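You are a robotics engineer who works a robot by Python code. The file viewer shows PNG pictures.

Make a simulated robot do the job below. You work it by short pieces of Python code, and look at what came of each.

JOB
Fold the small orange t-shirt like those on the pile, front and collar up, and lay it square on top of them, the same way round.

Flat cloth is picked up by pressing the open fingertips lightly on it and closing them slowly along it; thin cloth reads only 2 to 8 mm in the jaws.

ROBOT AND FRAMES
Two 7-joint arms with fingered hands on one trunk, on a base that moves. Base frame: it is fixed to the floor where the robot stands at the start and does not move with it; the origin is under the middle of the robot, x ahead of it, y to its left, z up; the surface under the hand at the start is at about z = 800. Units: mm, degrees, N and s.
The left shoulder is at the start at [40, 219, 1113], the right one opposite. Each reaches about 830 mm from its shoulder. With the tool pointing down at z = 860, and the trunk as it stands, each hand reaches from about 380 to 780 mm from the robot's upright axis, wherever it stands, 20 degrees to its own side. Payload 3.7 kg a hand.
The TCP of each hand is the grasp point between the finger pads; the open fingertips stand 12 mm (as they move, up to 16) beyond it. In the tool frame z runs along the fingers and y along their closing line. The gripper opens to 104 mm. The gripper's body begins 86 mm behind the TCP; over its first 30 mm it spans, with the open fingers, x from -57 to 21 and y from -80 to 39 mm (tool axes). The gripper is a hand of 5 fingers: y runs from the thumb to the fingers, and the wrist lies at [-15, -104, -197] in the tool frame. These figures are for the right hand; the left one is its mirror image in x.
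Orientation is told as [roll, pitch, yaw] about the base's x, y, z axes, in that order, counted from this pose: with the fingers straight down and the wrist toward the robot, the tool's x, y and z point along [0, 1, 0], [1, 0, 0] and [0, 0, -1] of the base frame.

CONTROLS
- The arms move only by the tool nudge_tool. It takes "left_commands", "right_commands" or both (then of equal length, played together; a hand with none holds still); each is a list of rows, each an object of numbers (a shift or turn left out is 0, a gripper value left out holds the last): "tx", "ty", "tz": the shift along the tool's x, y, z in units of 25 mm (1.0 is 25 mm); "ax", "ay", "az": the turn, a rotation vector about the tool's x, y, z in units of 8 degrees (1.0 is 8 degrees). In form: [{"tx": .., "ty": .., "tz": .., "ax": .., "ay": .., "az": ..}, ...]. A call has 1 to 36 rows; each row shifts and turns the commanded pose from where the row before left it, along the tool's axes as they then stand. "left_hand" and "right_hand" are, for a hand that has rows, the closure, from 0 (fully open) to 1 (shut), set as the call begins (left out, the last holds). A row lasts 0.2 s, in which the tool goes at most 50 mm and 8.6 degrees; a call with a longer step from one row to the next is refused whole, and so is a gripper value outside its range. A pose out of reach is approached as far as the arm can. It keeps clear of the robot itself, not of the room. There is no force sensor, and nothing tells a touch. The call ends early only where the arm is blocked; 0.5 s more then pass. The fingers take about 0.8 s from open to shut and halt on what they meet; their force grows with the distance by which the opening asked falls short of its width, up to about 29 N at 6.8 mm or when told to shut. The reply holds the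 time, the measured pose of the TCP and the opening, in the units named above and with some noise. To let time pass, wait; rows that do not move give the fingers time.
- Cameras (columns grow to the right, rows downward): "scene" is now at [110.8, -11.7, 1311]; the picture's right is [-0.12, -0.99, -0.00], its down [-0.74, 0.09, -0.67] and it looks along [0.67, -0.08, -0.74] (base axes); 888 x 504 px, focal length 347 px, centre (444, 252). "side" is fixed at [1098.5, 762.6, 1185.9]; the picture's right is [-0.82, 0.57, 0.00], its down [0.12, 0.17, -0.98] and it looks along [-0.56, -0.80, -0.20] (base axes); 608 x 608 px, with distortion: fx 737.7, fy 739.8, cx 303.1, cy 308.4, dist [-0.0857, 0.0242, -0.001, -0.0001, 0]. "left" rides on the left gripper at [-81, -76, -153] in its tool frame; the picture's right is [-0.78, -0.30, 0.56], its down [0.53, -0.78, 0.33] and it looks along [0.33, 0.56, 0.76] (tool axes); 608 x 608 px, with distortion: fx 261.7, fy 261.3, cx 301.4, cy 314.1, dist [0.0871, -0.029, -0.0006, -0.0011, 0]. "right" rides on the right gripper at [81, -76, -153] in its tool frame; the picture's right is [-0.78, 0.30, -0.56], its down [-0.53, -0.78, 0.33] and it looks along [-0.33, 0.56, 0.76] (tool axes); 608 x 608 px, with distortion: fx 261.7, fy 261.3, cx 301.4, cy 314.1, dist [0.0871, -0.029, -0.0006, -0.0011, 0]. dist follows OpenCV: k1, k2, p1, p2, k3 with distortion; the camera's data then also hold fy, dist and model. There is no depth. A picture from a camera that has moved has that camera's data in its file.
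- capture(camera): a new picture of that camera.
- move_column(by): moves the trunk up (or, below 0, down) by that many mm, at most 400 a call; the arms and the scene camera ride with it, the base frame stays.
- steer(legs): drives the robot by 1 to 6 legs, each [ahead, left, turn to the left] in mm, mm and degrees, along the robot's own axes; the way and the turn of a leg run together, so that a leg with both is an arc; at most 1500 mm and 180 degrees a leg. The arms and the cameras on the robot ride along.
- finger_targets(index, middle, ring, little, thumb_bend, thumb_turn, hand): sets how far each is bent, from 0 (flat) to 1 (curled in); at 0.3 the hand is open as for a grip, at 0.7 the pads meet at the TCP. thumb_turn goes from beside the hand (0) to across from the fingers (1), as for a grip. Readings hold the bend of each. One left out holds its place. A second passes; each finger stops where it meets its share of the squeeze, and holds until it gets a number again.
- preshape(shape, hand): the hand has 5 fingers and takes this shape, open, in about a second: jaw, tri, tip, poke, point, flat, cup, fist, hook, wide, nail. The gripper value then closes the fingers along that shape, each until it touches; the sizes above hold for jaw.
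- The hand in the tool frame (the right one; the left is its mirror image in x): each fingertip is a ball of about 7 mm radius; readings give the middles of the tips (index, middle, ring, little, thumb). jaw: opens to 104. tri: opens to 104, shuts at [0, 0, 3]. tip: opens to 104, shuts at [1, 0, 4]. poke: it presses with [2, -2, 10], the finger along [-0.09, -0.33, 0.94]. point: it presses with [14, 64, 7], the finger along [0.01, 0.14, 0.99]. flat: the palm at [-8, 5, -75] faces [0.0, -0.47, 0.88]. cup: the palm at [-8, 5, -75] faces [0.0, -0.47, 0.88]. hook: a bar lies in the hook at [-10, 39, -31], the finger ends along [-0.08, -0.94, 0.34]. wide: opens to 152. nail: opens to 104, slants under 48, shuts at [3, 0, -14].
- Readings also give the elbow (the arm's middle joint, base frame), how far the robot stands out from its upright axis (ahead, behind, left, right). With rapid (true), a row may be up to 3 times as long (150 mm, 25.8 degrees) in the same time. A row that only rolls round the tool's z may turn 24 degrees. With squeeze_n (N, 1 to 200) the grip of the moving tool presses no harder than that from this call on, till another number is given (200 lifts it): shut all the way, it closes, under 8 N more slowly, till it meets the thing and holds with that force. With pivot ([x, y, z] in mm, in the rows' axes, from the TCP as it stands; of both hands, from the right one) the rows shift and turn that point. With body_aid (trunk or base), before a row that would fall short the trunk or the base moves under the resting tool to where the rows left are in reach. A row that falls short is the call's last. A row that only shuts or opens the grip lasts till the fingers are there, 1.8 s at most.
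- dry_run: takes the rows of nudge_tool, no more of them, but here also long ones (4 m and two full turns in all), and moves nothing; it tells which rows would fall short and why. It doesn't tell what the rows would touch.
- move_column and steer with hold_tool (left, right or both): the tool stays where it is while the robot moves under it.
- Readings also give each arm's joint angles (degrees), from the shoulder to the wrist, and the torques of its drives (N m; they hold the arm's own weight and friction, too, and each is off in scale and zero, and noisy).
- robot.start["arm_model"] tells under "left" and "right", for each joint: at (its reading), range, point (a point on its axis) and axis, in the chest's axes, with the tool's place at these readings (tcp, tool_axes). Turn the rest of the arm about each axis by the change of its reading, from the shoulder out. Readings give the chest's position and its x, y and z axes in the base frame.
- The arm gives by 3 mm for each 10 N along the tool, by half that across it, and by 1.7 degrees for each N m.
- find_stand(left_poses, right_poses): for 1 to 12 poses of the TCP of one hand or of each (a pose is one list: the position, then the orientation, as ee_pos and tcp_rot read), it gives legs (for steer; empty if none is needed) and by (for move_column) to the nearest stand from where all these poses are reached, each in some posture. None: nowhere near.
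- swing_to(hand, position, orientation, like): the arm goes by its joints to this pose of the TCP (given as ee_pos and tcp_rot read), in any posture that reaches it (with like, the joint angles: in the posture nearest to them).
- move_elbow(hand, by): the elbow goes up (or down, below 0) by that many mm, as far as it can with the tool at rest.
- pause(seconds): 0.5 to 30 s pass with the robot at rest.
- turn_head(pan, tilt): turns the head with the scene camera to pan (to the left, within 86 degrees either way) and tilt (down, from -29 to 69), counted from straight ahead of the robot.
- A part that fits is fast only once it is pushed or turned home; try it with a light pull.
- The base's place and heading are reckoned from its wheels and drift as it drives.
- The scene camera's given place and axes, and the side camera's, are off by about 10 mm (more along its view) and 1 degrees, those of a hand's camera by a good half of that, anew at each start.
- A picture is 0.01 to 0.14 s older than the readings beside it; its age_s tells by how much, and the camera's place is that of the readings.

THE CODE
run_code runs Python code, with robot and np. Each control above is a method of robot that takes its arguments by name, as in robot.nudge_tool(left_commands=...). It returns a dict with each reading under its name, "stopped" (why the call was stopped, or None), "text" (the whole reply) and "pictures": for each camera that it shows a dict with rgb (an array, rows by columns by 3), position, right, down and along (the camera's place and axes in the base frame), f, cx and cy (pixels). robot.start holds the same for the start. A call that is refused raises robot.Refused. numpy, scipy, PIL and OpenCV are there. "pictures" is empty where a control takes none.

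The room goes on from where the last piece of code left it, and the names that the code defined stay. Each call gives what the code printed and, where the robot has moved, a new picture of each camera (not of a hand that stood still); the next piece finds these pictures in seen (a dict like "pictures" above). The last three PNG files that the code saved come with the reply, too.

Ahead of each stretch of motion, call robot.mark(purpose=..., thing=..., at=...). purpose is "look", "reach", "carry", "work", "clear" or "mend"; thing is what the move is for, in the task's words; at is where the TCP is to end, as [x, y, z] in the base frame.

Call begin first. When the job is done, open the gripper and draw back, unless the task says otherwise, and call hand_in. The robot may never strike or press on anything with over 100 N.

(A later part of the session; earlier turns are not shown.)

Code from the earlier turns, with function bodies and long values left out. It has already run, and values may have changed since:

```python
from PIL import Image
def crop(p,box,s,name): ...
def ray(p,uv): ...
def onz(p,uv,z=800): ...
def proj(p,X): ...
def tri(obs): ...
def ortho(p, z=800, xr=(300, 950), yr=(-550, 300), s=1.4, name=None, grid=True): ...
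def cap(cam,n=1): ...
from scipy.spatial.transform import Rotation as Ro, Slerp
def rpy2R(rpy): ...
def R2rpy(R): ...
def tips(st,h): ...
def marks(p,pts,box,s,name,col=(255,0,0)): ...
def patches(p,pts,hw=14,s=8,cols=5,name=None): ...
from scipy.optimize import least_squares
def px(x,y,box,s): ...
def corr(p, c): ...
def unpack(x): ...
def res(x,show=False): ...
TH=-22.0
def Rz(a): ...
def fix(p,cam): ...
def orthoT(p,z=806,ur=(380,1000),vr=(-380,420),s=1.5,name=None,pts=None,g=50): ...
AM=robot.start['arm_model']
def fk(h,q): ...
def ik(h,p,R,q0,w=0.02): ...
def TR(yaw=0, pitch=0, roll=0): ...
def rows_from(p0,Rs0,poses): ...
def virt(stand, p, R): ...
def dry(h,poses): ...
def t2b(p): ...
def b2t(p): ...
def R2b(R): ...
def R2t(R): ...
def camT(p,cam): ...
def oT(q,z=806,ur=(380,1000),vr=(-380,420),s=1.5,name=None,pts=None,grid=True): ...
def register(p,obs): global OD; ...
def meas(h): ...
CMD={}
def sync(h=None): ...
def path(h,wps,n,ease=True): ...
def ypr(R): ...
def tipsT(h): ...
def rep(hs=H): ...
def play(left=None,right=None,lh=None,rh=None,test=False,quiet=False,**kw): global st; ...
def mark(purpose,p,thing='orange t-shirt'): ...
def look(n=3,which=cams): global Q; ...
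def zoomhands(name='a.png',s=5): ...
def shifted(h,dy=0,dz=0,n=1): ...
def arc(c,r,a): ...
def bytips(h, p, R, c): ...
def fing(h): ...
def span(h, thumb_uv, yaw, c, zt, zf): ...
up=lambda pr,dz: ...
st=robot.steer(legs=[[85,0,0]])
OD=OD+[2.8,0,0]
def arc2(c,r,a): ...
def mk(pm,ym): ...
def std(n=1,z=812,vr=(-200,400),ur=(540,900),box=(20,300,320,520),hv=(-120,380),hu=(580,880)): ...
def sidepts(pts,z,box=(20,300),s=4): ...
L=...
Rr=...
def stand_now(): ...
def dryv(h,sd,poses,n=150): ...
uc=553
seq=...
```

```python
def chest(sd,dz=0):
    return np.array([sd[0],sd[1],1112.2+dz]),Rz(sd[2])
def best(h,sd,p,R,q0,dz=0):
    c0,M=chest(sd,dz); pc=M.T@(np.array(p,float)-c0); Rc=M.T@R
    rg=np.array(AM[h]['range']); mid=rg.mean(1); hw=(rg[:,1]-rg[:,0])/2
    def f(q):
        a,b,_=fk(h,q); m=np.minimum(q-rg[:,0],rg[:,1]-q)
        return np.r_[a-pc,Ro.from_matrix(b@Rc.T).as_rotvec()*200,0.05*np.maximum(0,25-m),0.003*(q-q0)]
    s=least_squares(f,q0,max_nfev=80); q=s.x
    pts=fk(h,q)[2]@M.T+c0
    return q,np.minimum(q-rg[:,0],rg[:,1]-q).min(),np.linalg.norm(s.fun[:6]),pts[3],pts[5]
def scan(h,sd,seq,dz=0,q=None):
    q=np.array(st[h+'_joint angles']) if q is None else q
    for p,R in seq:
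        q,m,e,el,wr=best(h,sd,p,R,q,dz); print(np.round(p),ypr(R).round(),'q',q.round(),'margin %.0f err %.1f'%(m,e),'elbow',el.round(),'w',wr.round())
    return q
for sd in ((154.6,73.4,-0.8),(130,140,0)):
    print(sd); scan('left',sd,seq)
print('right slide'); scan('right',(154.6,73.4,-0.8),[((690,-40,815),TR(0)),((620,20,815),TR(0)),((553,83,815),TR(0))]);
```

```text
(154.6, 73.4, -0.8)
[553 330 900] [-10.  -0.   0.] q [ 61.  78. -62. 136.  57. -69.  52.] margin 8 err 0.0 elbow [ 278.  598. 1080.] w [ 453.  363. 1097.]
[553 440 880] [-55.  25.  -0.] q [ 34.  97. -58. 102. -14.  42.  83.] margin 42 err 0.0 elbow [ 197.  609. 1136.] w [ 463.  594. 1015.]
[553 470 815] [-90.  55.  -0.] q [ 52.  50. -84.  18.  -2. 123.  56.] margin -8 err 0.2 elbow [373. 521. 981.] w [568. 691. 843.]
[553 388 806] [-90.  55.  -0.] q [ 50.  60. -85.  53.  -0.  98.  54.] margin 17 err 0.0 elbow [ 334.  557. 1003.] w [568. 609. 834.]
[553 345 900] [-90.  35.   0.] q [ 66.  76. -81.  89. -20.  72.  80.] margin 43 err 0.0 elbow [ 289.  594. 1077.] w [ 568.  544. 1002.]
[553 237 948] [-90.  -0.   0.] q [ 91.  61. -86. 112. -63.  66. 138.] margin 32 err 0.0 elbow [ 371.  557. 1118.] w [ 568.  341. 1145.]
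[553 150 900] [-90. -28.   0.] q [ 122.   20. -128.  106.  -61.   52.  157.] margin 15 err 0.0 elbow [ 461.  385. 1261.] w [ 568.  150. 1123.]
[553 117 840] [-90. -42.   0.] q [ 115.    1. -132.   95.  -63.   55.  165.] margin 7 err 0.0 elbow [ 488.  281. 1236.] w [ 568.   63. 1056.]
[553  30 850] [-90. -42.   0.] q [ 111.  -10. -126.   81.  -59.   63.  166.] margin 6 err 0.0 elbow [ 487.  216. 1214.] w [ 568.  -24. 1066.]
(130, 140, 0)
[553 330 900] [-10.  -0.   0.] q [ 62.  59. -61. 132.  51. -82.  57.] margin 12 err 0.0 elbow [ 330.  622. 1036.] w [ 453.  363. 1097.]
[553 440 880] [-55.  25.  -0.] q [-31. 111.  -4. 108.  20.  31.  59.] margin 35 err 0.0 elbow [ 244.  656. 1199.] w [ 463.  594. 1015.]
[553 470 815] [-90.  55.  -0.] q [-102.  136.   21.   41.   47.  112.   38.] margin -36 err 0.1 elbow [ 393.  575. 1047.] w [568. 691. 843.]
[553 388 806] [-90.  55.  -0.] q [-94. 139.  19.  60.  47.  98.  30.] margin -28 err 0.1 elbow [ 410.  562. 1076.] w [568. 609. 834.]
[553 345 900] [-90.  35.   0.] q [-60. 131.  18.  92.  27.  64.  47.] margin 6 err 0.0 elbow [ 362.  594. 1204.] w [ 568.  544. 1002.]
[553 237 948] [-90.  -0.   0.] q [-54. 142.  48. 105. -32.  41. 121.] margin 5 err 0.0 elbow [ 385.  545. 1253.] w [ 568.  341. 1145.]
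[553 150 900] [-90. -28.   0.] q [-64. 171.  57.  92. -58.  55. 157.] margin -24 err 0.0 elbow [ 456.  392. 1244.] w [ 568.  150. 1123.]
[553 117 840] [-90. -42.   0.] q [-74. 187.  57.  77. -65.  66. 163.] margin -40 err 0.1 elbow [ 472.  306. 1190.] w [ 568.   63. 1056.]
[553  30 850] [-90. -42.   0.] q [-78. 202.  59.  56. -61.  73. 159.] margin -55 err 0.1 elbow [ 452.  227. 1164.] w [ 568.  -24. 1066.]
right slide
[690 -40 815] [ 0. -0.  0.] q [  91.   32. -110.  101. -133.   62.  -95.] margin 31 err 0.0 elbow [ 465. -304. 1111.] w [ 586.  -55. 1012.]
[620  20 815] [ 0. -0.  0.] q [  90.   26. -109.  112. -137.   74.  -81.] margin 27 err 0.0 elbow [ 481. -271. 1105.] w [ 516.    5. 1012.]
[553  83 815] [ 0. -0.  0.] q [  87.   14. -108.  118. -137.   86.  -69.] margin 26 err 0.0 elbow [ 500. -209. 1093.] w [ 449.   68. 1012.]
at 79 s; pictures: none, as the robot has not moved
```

```python
def span(h,thumb_uv,yaw,c,zt,zf):
    g=52*(1-c)+7; tz=1.7+2.0*min(c/0.4,1); fz=3.6+0.6*min(c/0.3,1)
    pit=-np.degrees(np.arcsin((zt-zf-(fz-tz))/(2*g))); R=TR(yaw,pit)
    return np.array([*thumb_uv,zt])-R@np.array([0,-g,tz]),R
pl=span('left',(633,225),0,0,811,812.8); pr=span('right',(630,-22),0,0,804.6,804.6)
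mark('reach',pl[0])
L=path('left',[up(pl,35),pl],9); Rr=path('right',[up(pr,33),pr],9)
keep=dict(CMD); CMD['left']=pl;CMD['right']=pr
D=np.array([-137,123,0]); L2=path('left',[(pl[0]+D,pl[1])],14); R2=path('right',[(pr[0]+D,pr[1])],14); CMD.update(keep)
if play(L+L2,Rr+R2,test=True): play(L,Rr,lh=0,rh=0)
look(1)
crop(Q['side'],(20,300,320,520),4,'b.png')
a=marks(Q['left'],tipsT('left'),(220,260,440,500),3,None);b=marks(Q['right'],tipsT('right'),(200,260,420,500),3,None)
Image.fromarray(np.hstack([a,b])).save('a.png')
```

```text
every row is in reach
left at [692.3 224.7 816. ] ypr [ 0.3  2.2 -0.2] err [ 0.4 -0.3  1.5] gap 97.9 bend [0.31, 0.3, 0.3, 0.33, 0.34, 0.97] 
   tipz [815.3 814.6 817.7 835.8 811.8] tips [[-6.4, 57.1, 2.9], [11.4, 59.4, 3.6], [28.3, 58.5, 0.4], [41.9, 54.5, -17.9], [-0.2, -59.7, 1.9]] 
   tq [12.97, 2.84, 6.09, 1.62, -0.21, 0.26, -0.01] q [58.5, 41.5, -68.9, 107.0, 33.0, -76.7, 63.5]
right at [688.9 -21.4 808.8] ypr [-0.1  0.9  0. ] err [-0.1  0.6  1.6] gap 95.9 bend [0.3, 0.3, 0.3, 0.34, 0.34, 0.97] 
   tipz [806.1 806.  809.6 826.3 807.1] tips [[5.9, 58.9, 3.6], [-11.6, 58.9, 3.7], [-28.2, 60.4, 0.1], [-41.9, 53.7, -16.7], [0.0, -59.4, 0.8]] 
   tq [12.96, 0.66, 5.37, -0.16, -0.49, -0.03, -0.13] q [89.9, 30.1, -110.1, 102.2, -135.3, 63.8, -91.3]
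at 85 s; pictures: scene, right, left, side, b.png, a.png
```

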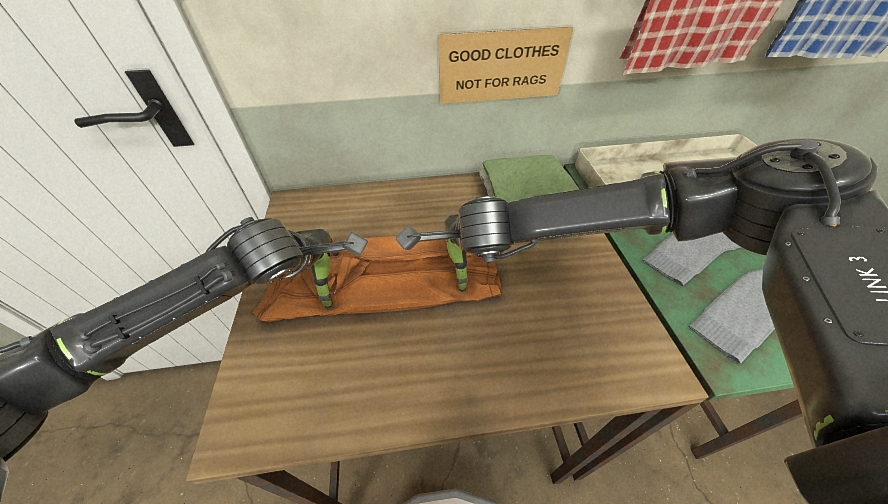

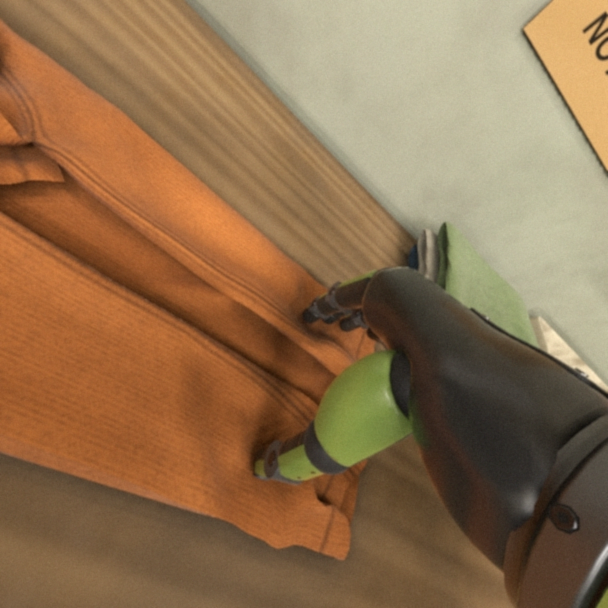

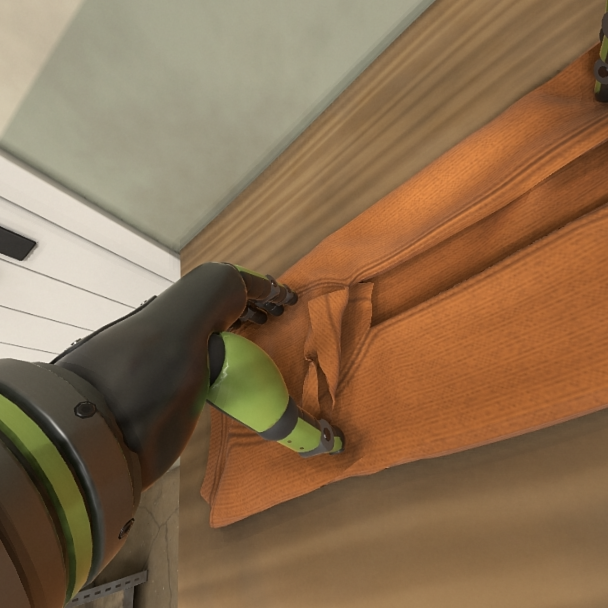

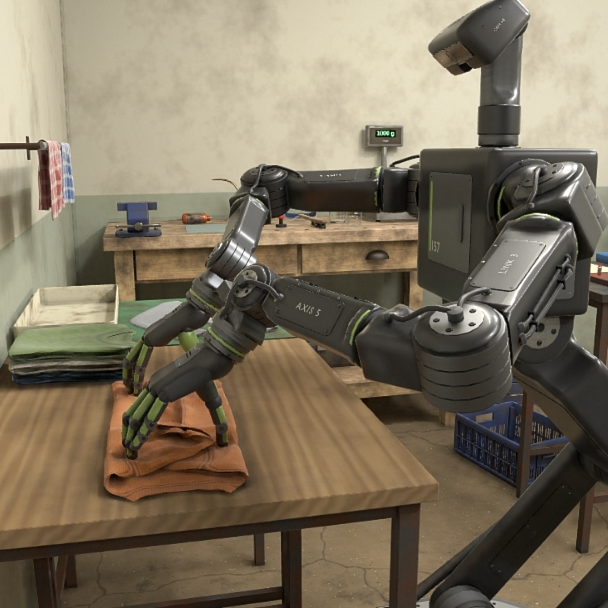

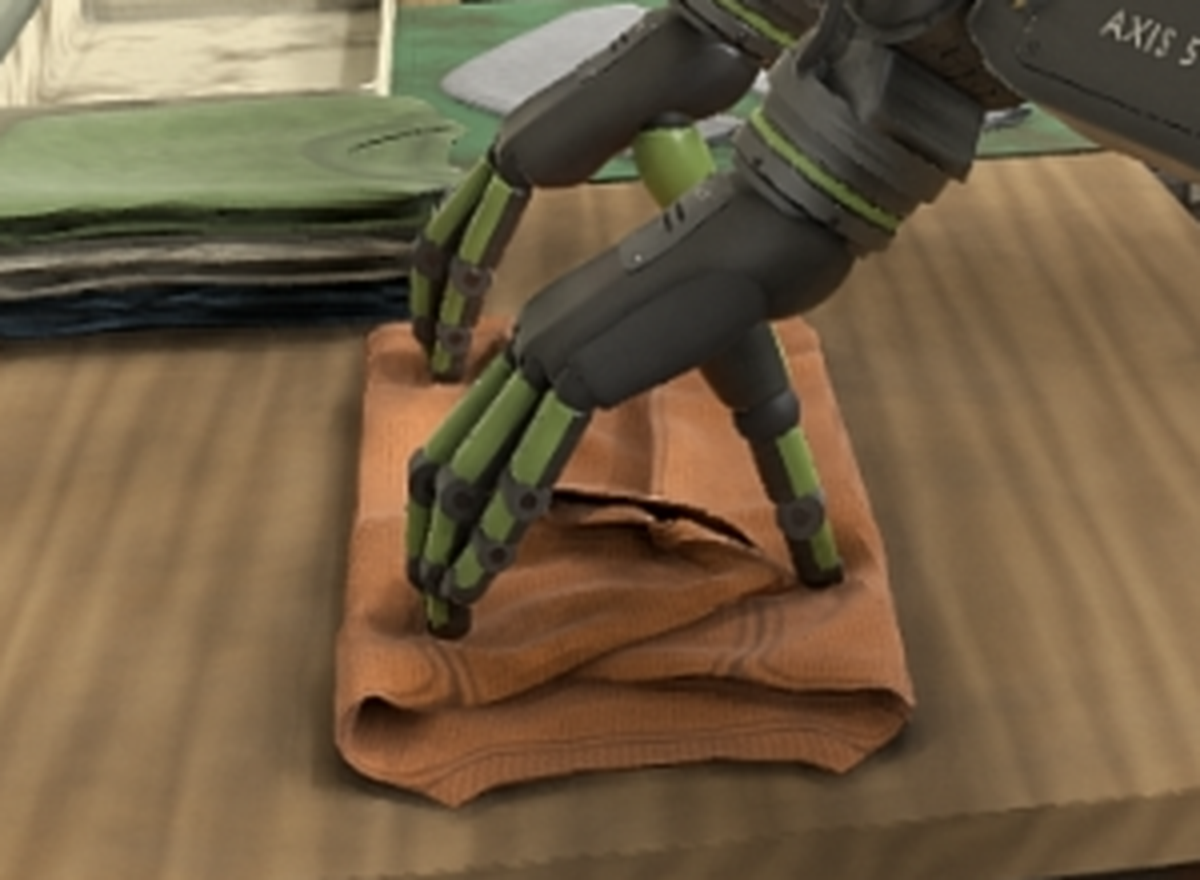

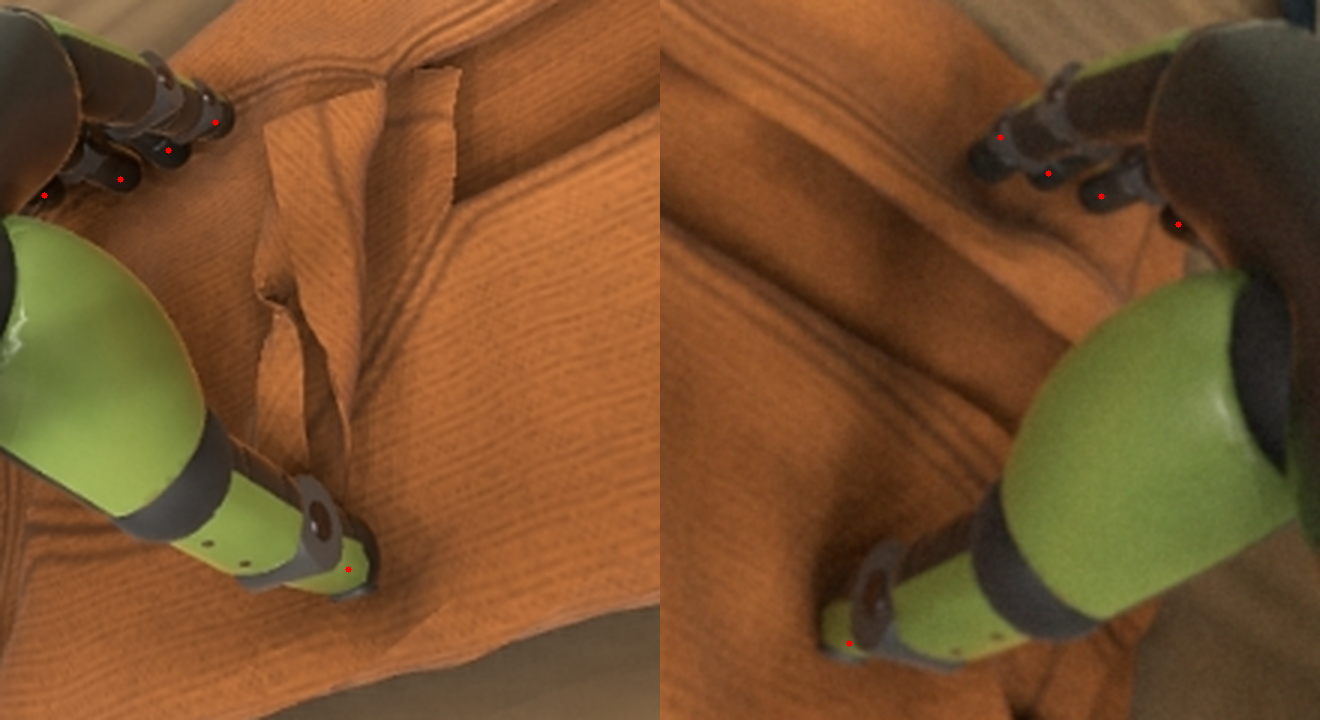

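```python
D=np.array([-137,100,0])
mark('work',pl[0]+D)
play(path('left',[(pl[0]+D,pl[1])],14),path('right',[(pr[0]+D,pr[1])],14))
std(ur=(400,760),vr=(-100,500),box=(140,330,480,570),hv=(0,500),hu=(420,720))
```

```text
left at [556.2 324.2 815.7] ypr [-0.1  2.4 -0.2] err [ 1.3 -0.8  1.2] gap 91.8 bend [0.3, 0.3, 0.3, 0.32, 0.38, 0.97] 
   tipz [815.6 814.5 817.7 835.8 811. ] tips [[-6.0, 58.1, 2.6], [10.6, 59.6, 3.7], [28.3, 58.5, 0.4], [42.2, 55.1, -18.0], [-0.8, -55.5, 2.4]] 
   tq [6.29, 7.82, 4.78, 1.69, -0.09, -0.21, 0.0] q [46.9, 72.6, -67.6, 135.9, 30.9, -69.1, 70.9]
right at [552.9  77.7 809.6] ypr [-0.2  1.  -0.1] err [ 0.9 -0.3  2.4] gap 90.1 bend [0.36, 0.3, 0.3, 0.31, 0.38, 0.97] 
   tipz [805.9 807.9 810.6 829.2 806.7] tips [[5.5, 50.5, 4.6], [-11.1, 59.6, 2.8], [-28.2, 60.4, 0.1], [-43.4, 56.4, -18.5], [1.1, -54.6, 1.9]] 
   tq [10.35, 0.08, 4.8, 1.03, -0.12, -0.15, -0.08] q [86.2, 15.0, -108.3, 119.6, -139.3, 88.1, -68.3]
at 92 s; pictures: scene, right, left, side, a.png, b.png, c.png
```

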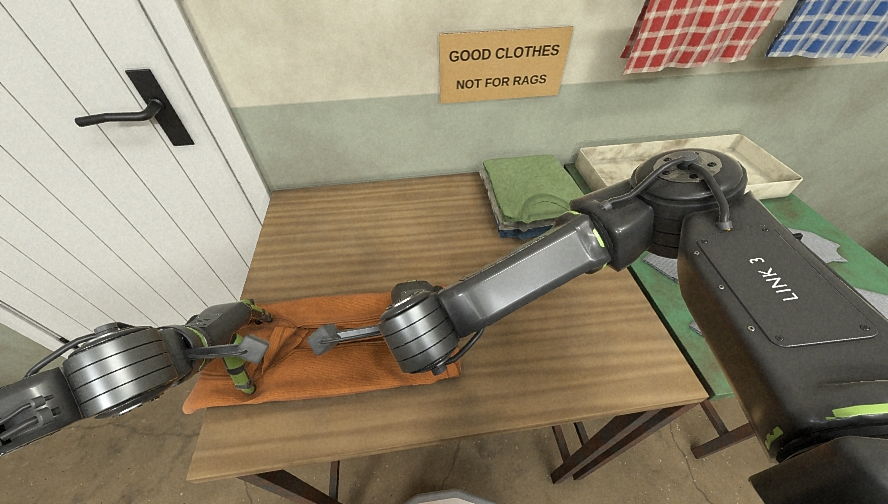

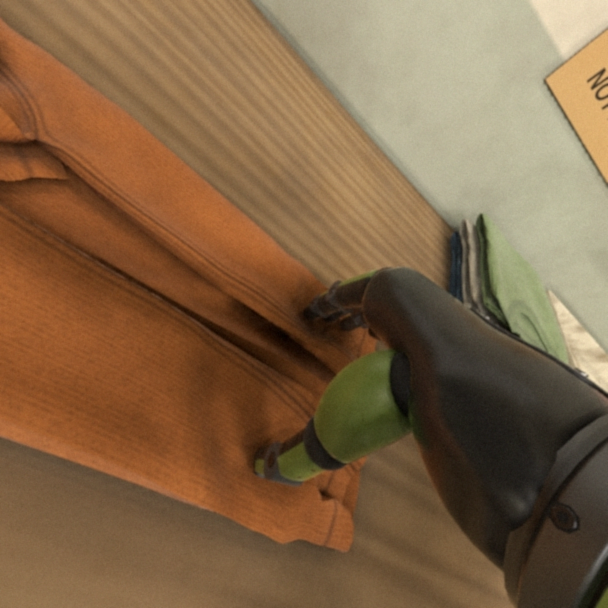

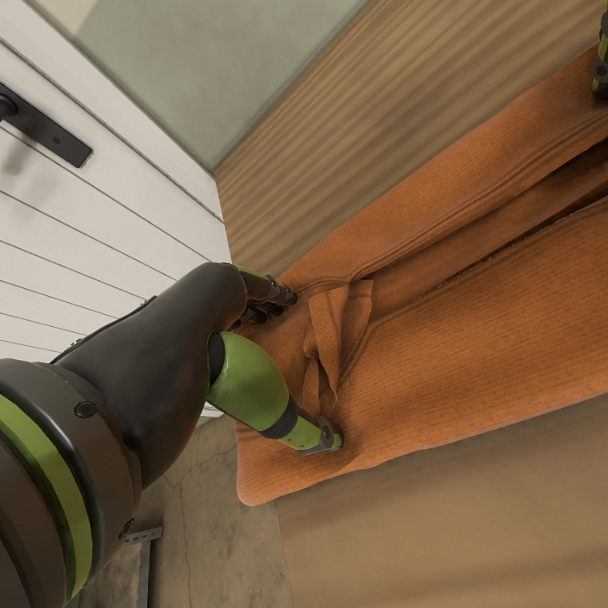

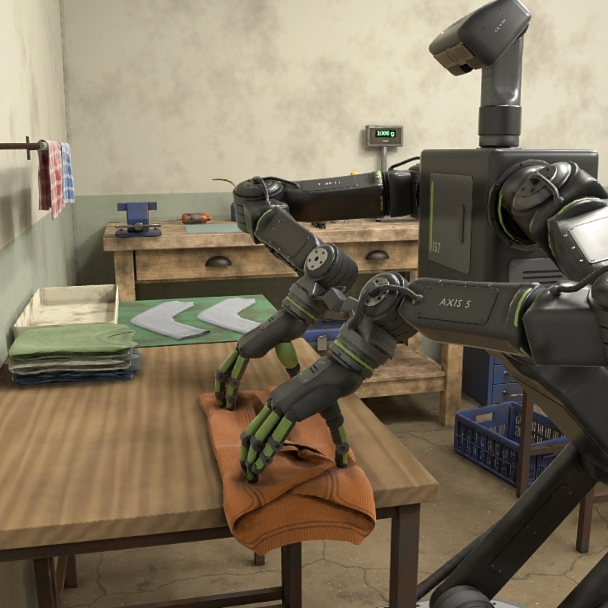

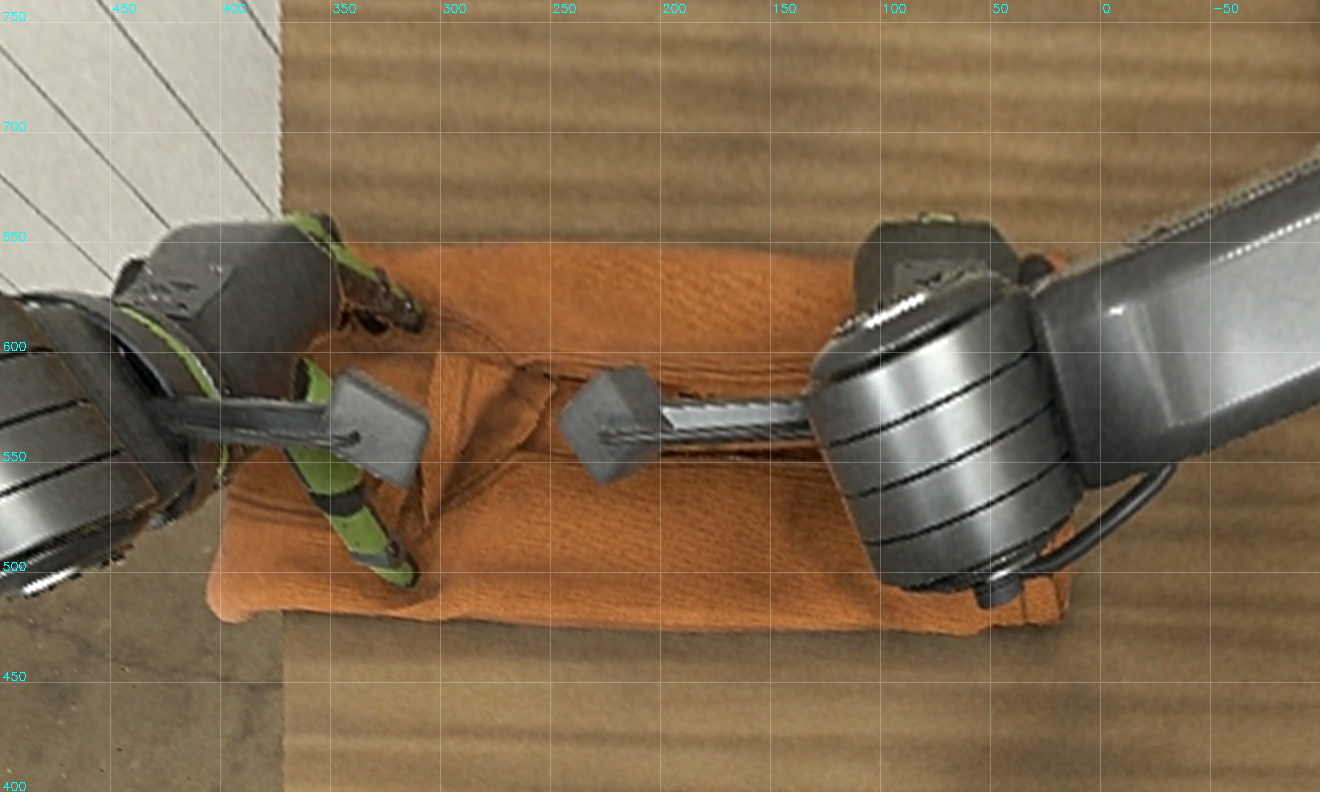

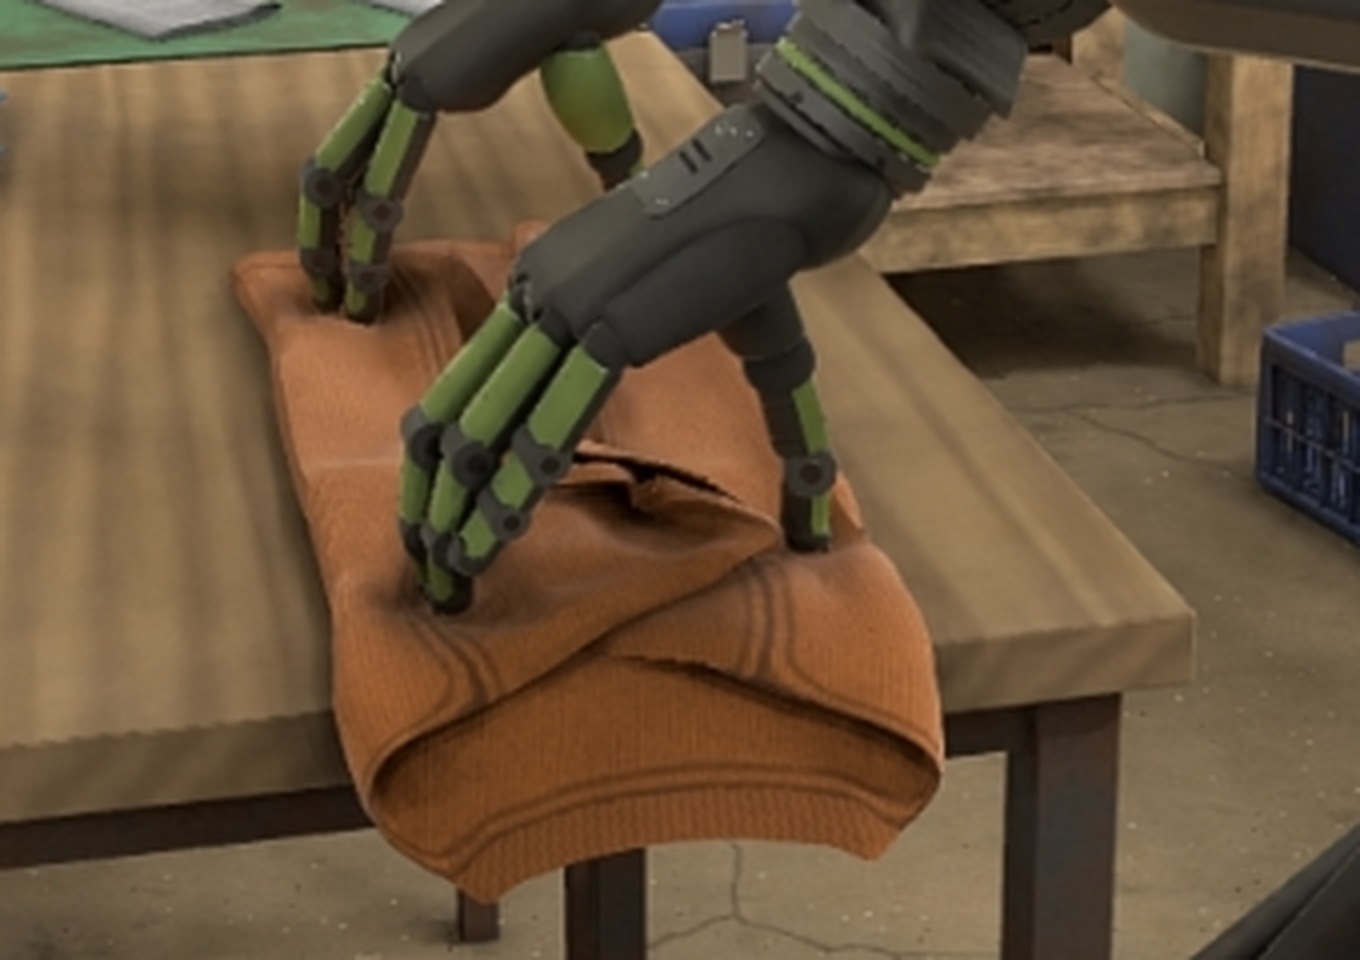

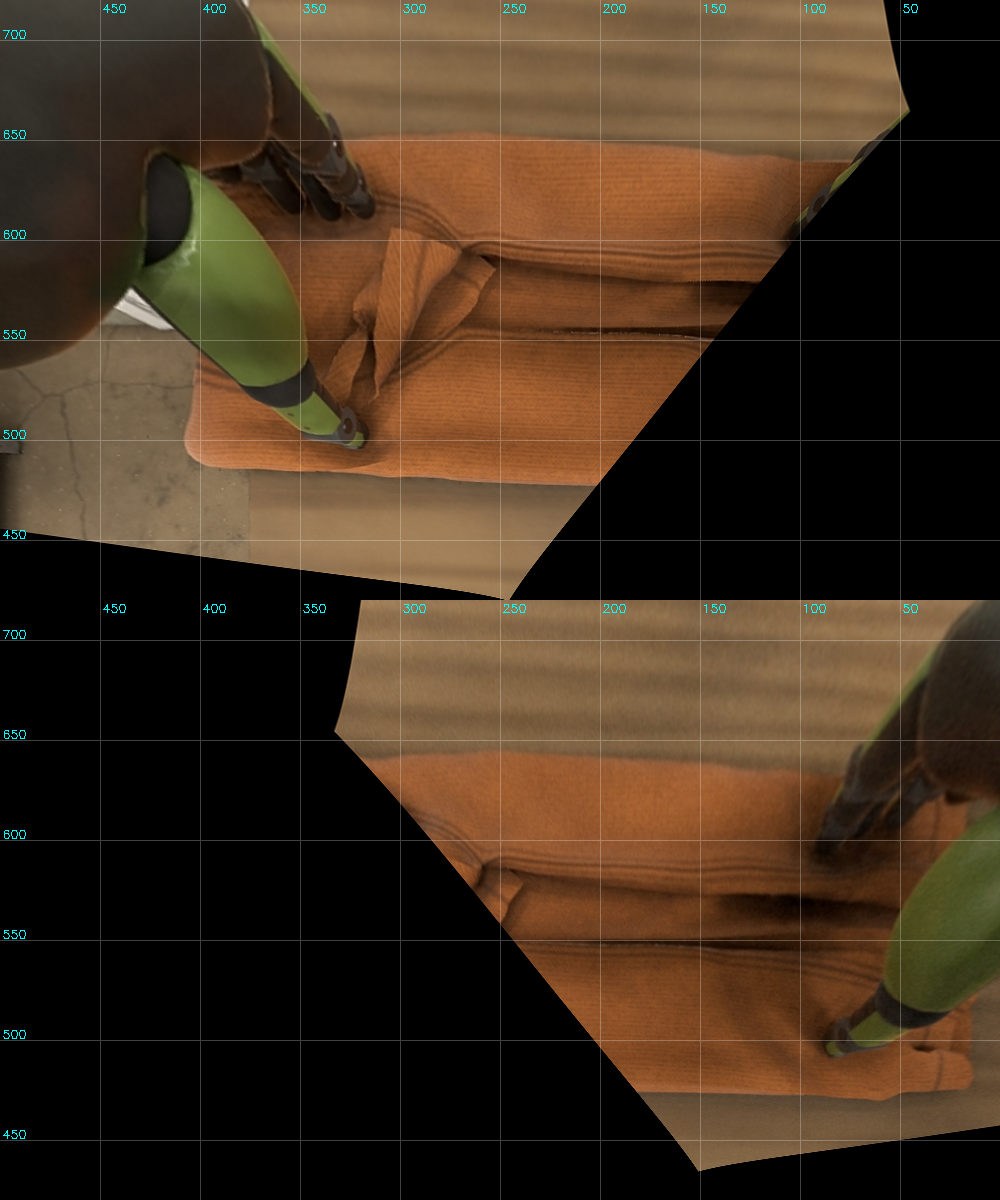

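```python
D=np.array([0,-88,0])
mark('mend',CMD['left'][0]+D)
pl=(CMD['left'][0]+D,CMD['left'][1]); pr=(CMD['right'][0]+D,CMD['right'][1])
L=path('left',[pl],8); Rr=path('right',[pr],8)
play(L,Rr,quiet=True)
play(path('left',[up(pl,60)],4),path('right',[up(pr,60)],4),lh=0,rh=0)
std(ur=(400,760),vr=(-150,450),box=(140,330,480,570),hv=(-100,400),hu=(420,720))
```

```text
left at [554.8 236.1 873.9] ypr [ 0.2  1.9 -0.3] err [-0.1 -0.9 -0.6] gap 96.6 bend [0.3, 0.3, 0.3, 0.32, 0.33, 0.97] 
   tipz [873.3 872.1 875.3 893.5 870.1] tips [[-6.0, 58.1, 2.6], [10.6, 59.6, 3.7], [28.3, 58.5, 0.4], [42.2, 55.1, -18.0], [0.2, -60.3, 1.8]] 
   tq [11.44, 3.82, 6.41, 1.47, -0.78, 0.19, -0.01] q [56.6, 52.9, -65.4, 139.5, 36.3, -94.4, 75.7]
right at [551.2 -10.1 867.2] ypr [-0.   0.9  0.1] err [-0.8 -0.1 -0. ] gap 97.6 bend [0.3, 0.3, 0.3, 0.31, 0.35, 0.97] 
   tipz [865.3 863.5 868.  886.5 864.6] tips [[5.5, 59.1, 2.8], [-10.8, 59.2, 4.6], [-28.2, 60.4, 0.1], [-43.4, 56.4, -18.5], [-0.1, -59.3, 1.7]] 
   tq [11.84, 0.77, 5.53, 0.18, -0.91, 0.12, 0.01] q [95.5, 33.7, -107.7, 133.1, -134.5, 84.4, -74.5]
at 99 s; pictures: scene, right, left, side, a.png, b.png, c.png
```

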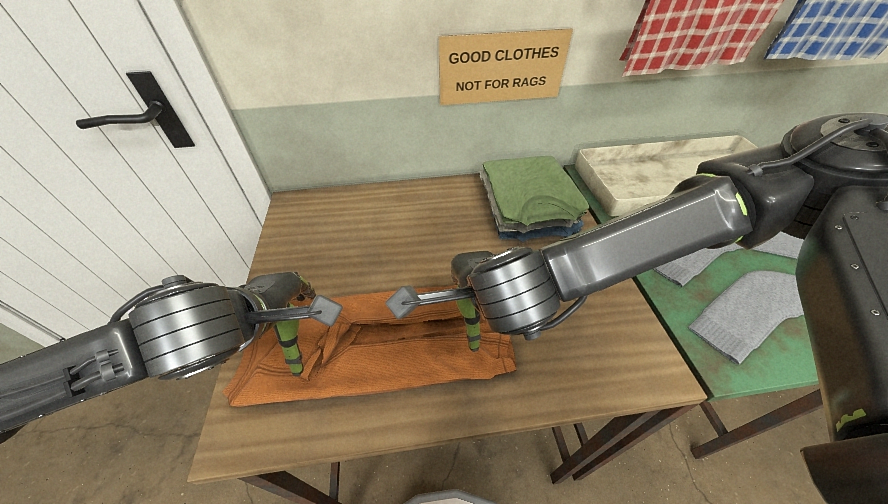

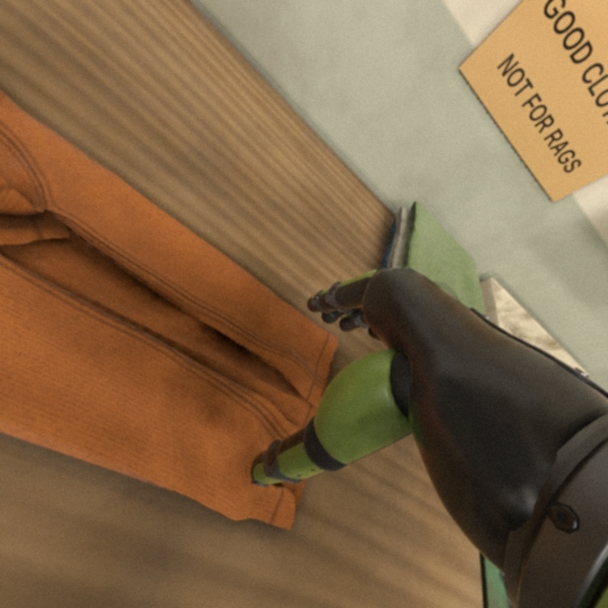

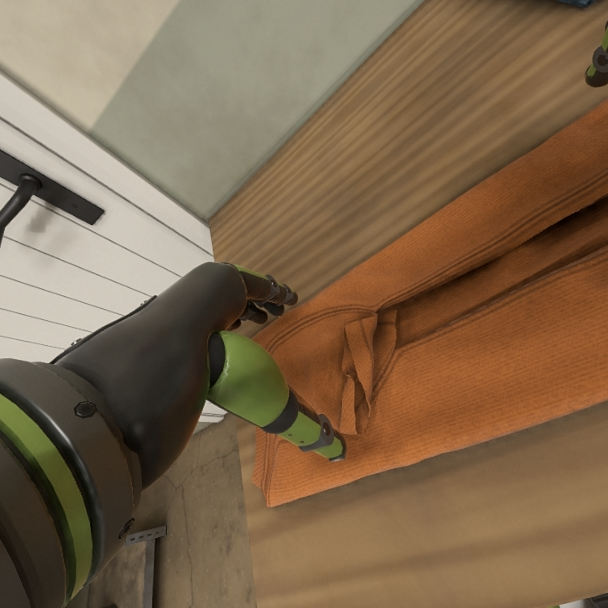

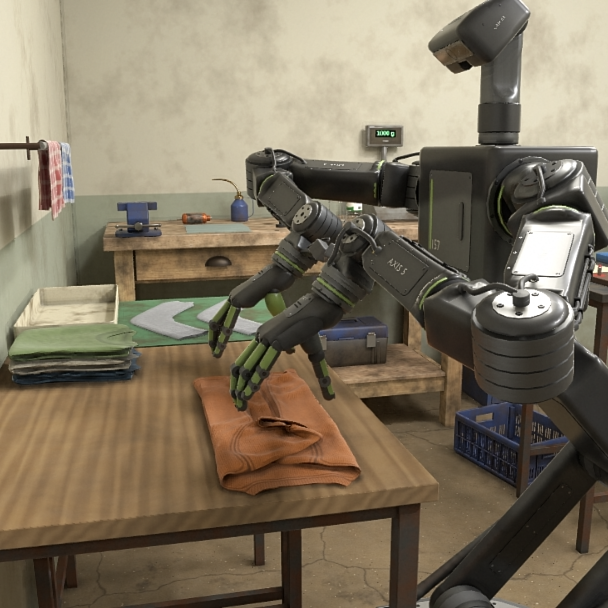

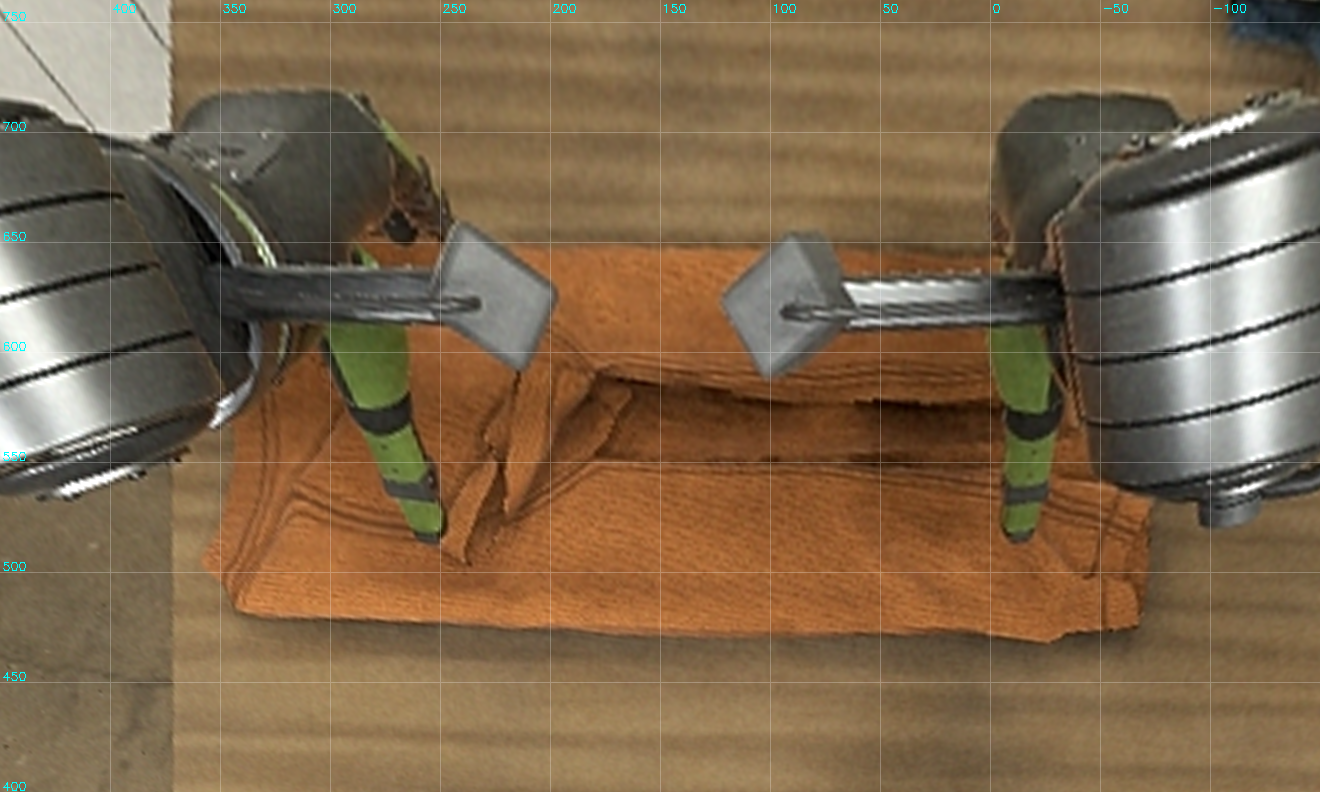

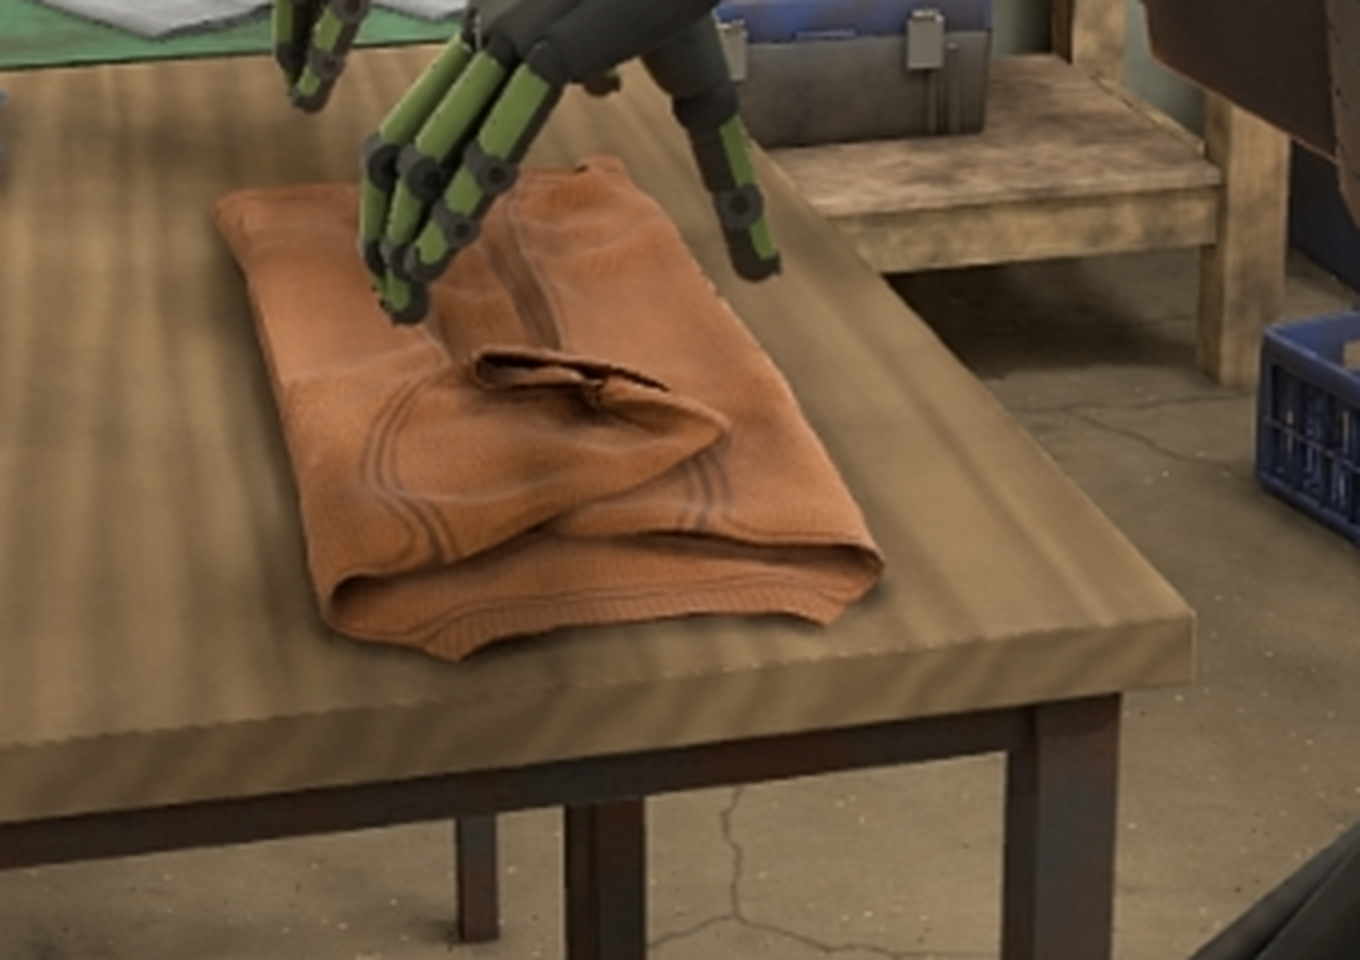

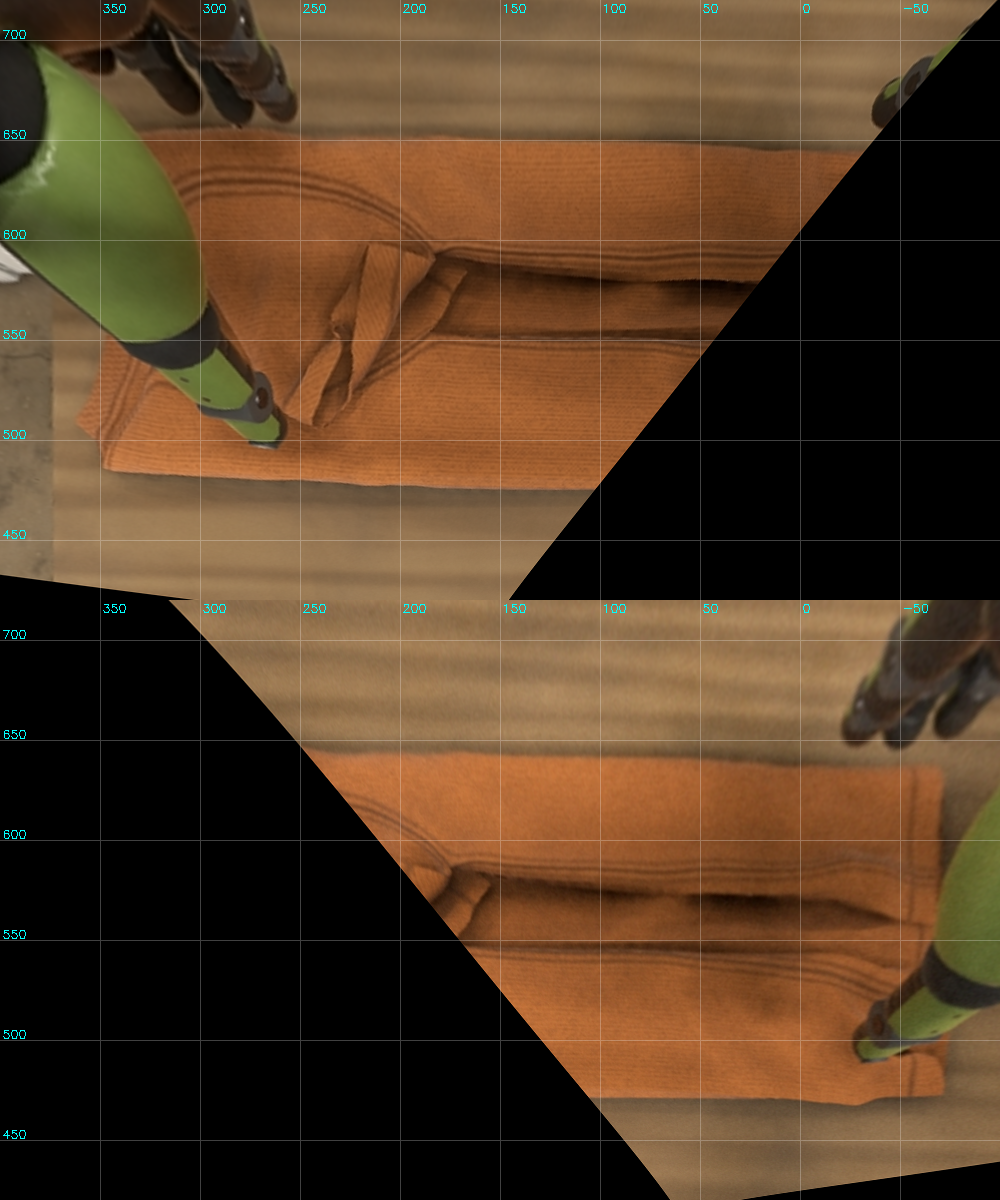

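```python
sd=stand_now()
vf=138
def hf(u,va,yaw,sgn,pe):
    out=[((u,va,880),TR(yaw)),((u,va,815),TR(yaw))]
    r=va-vf-8
    for a in (45,90,135,172):
        out.append(((u,vf+r*np.cos(np.radians(a)),812+r*np.sin(np.radians(a))),TR(yaw,sgn*pe*a/172)))
    out.append(((u,vf-r-50,835),TR(yaw,0)))
    return out
print('left near'); scan('left',sd,[((520,280,890),TR(-45))]+hf(503,329,-90,-1,30))
print('right far'); scan('right',sd,[((600,100,890),TR(45))]+hf(628,317,90,1,30))
print('left far'); scan('left',sd,[((600,280,890),TR(-45))]+hf(628,317,-90,-1,30))
print('right near'); scan('right',sd,[((520,100,890),TR(45))]+hf(503,329,90,1,30));
```

```text
left near
[520 280 890] [-45.  -0.   0.] q [ 55.  77. -58. 135.  75. -57.  13.] margin 9 err 0.0 elbow [ 278.  597. 1071.] w [ 457.  364. 1087.]
[503 329 880] [-90.  -0.   0.] q [ 50.  77. -52. 117. 112. -71. -57.] margin 27 err 0.0 elbow [ 274.  597. 1066.] w [ 518.  433. 1077.]
[503 329 815] [-90.  -0.   0.] q [ 43.  75. -56. 114. 108. -63. -62.] margin 30 err 0.0 elbow [ 275.  594. 1049.] w [ 518.  433. 1012.]
[503. 267. 941.] [-90.  -8.   0.] q [ 67.  63. -54. 123. 105. -83. -32.] margin 21 err 0.0 elbow [ 349.  566. 1061.] w [ 518.  344. 1151.]
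[503. 138. 995.] [-90. -16.   0.] q [ 86.  35. -66. 117. 100. -90.  -6.] margin 25 err 0.0 elbow [ 470.  454. 1105.] w [ 518.  185. 1213.]
[503.   9. 941.] [-90. -24.   0.] q [ 87.   8. -78. 100.  89. -89.   3.] margin 26 err 0.0 elbow [ 513.  312. 1102.] w [ 518.   26. 1164.]
[503. -43. 837.] [-90. -30.   0.] q [ 81.  -5. -90.  86.  81. -83.   1.] margin 18 err 0.0 elbow [ 505.  242. 1062.] w [ 518.  -51. 1060.]
[503 -95 835] [-90.  -0.   0.] q [ 70.   6. -83.  96.  71. -60.  -1.] margin 29 err 0.0 elbow [ 495.  301. 1006.] w [ 518.    9. 1032.]
right far
[600 100 890] [45. -0.  0.] q [  96.   25. -102.  110. -116.   52. -130.] margin 34 err 0.0 elbow [ 482. -267. 1142.] w [ 537.   16. 1087.]
[628 317 880] [90. -0.  0.] q [  80.  -18.  -79.   45.  -87.   61. -214.] margin -42 err 0.1 elbow [ 483.  -33. 1066.] w [ 643.  213. 1077.]
[628 317 815] [90. -0.  0.] q [  74.  -19.  -82.   40.  -88.   57. -219.] margin -47 err 0.2 elbow [ 473.  -26. 1034.] w [ 643.  213. 1012.]
[628. 259. 933.] [90.  8.  0.] q [  78.   -2.  -70.   67.  -89.   63. -209.] margin -37 err 0.1 elbow [ 501. -121. 1054.] w [ 643.  129. 1114.]
[628. 138. 983.] [90. 16.  0.] q [  67.   15.  -49.   86.  -90.   75. -211.] margin -39 err 0.1 elbow [ 480. -216. 1005.] w [ 643.  -16. 1145.]
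[628.  17. 933.] [90. 24.  0.] q [  46.   21.  -23.   91.  -90.   88. -227.] margin -55 err 0.1 elbow [ 414. -256.  917.] w [ 643. -157. 1072.]
[628. -31. 836.] [90. 30.  0.] q [  32.   20.  -12.   82.  -90.   91. -248.] margin -76 err 0.1 elbow [ 364. -252.  870.] w [ 643. -220.  954.]
[628 -83 835] [90. -0.  0.] q [  52.   38.  -46.   89.  -90.   83. -233.] margin -61 err 0.1 elbow [ 398. -335.  966.] w [ 643. -187. 1032.]
left far
[600 280 890] [-45.  -0.   0.] q [ 54.  64. -52. 118.  76. -65.   4.] margin 26 err 0.0 elbow [ 333.  568. 1032.] w [ 537.  364. 1087.]
[628 317 880] [-90.  -0.   0.] q [ 56.  52. -46.  88. 102. -87. -60.] margin 28 err 0.0 elbow [ 379.  531. 1010.] w [ 643.  421. 1077.]
[628 317 815] [-90.  -0.   0.] q [ 50.  51. -48.  85.  99. -81. -66.] margin 34 err 0.0 elbow [370. 527. 987.] w [ 643.  421. 1012.]
[628. 259. 933.] [-90.  -8.   0.] q [ 70.  45. -56.  93.  98. -90. -45.] margin 25 err 0.0 elbow [ 423.  504. 1045.] w [ 643.  335. 1143.]
[628. 138. 983.] [-90. -16.   0.] q [ 88.  27. -70.  88.  97. -90. -28.] margin 25 err 0.0 elbow [ 488.  416. 1108.] w [ 643.  185. 1201.]
[628.  17. 933.] [-90. -24.   0.] q [ 88.   4. -78.  72.  89. -88. -22.] margin 27 err 0.0 elbow [ 513.  293. 1105.] w [ 643.   34. 1155.]
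[628. -31. 836.] [-90. -30.   0.] q [ 83.  -9. -90.  55.  86. -81. -25.] margin 14 err 0.0 elbow [ 502.  218. 1075.] w [ 643.  -39. 1059.]
[628 -83 835] [-90.  -0.   0.] q [ 74.   2. -81.  68.  89. -59. -30.] margin 25 err 0.0 elbow [ 502.  279. 1029.] w [ 643.   21. 1032.]
right near
[520 100 890] [45. -0.  0.] q [  99.   26. -105.  126. -124.   58. -112.] margin 18 err 0.0 elbow [ 479. -269. 1155.] w [ 457.   16. 1087.]
[503 329 880] [90. -0.  0.] q [  88.  -12.  -94.   79.  -91.   49. -180.] margin -8 err 0.1 elbow [ 497.  -67. 1099.] w [ 518.  225. 1077.]
[503 329 815] [90. -0.  0.] q [  83.  -13. -102.   76.  -93.   41. -181.] margin -9 err 0.1 elbow [ 493.  -61. 1073.] w [ 518.  225. 1012.]
[503. 267. 941.] [90.  8.  0.] q [  92.    5.  -90.   97.  -90.   45. -177.] margin -5 err 0.1 elbow [ 507. -156. 1123.] w [ 518.  137. 1123.]
[503. 138. 995.] [90. 16.  0.] q [  72.   27.  -61.  116.  -90.   63. -187.] margin -15 err 0.1 elbow [ 468. -278. 1035.] w [ 518.  -16. 1157.]
[503.   9. 941.] [90. 24.  0.] q [  30.   26.  -15.  122.  -90.   90. -212.] margin -40 err 0.1 elbow [ 346. -283.  873.] w [ 518. -166. 1081.]
[503. -43. 837.] [90. 30.  0.] q [  10.   23.   -1.  112.  -88.   93. -239.] margin -67 err 0.1 elbow [ 257. -271.  829.] w [ 518. -232.  956.]
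[503 -95 835] [90. -0.  0.] q [  34.   53.  -38.  119.  -90.   79. -222.] margin -50 err 0.1 elbow [ 312. -395.  958.] w [ 518. -199. 1032.]
at 99 s; pictures: none, as the robot has not moved
```

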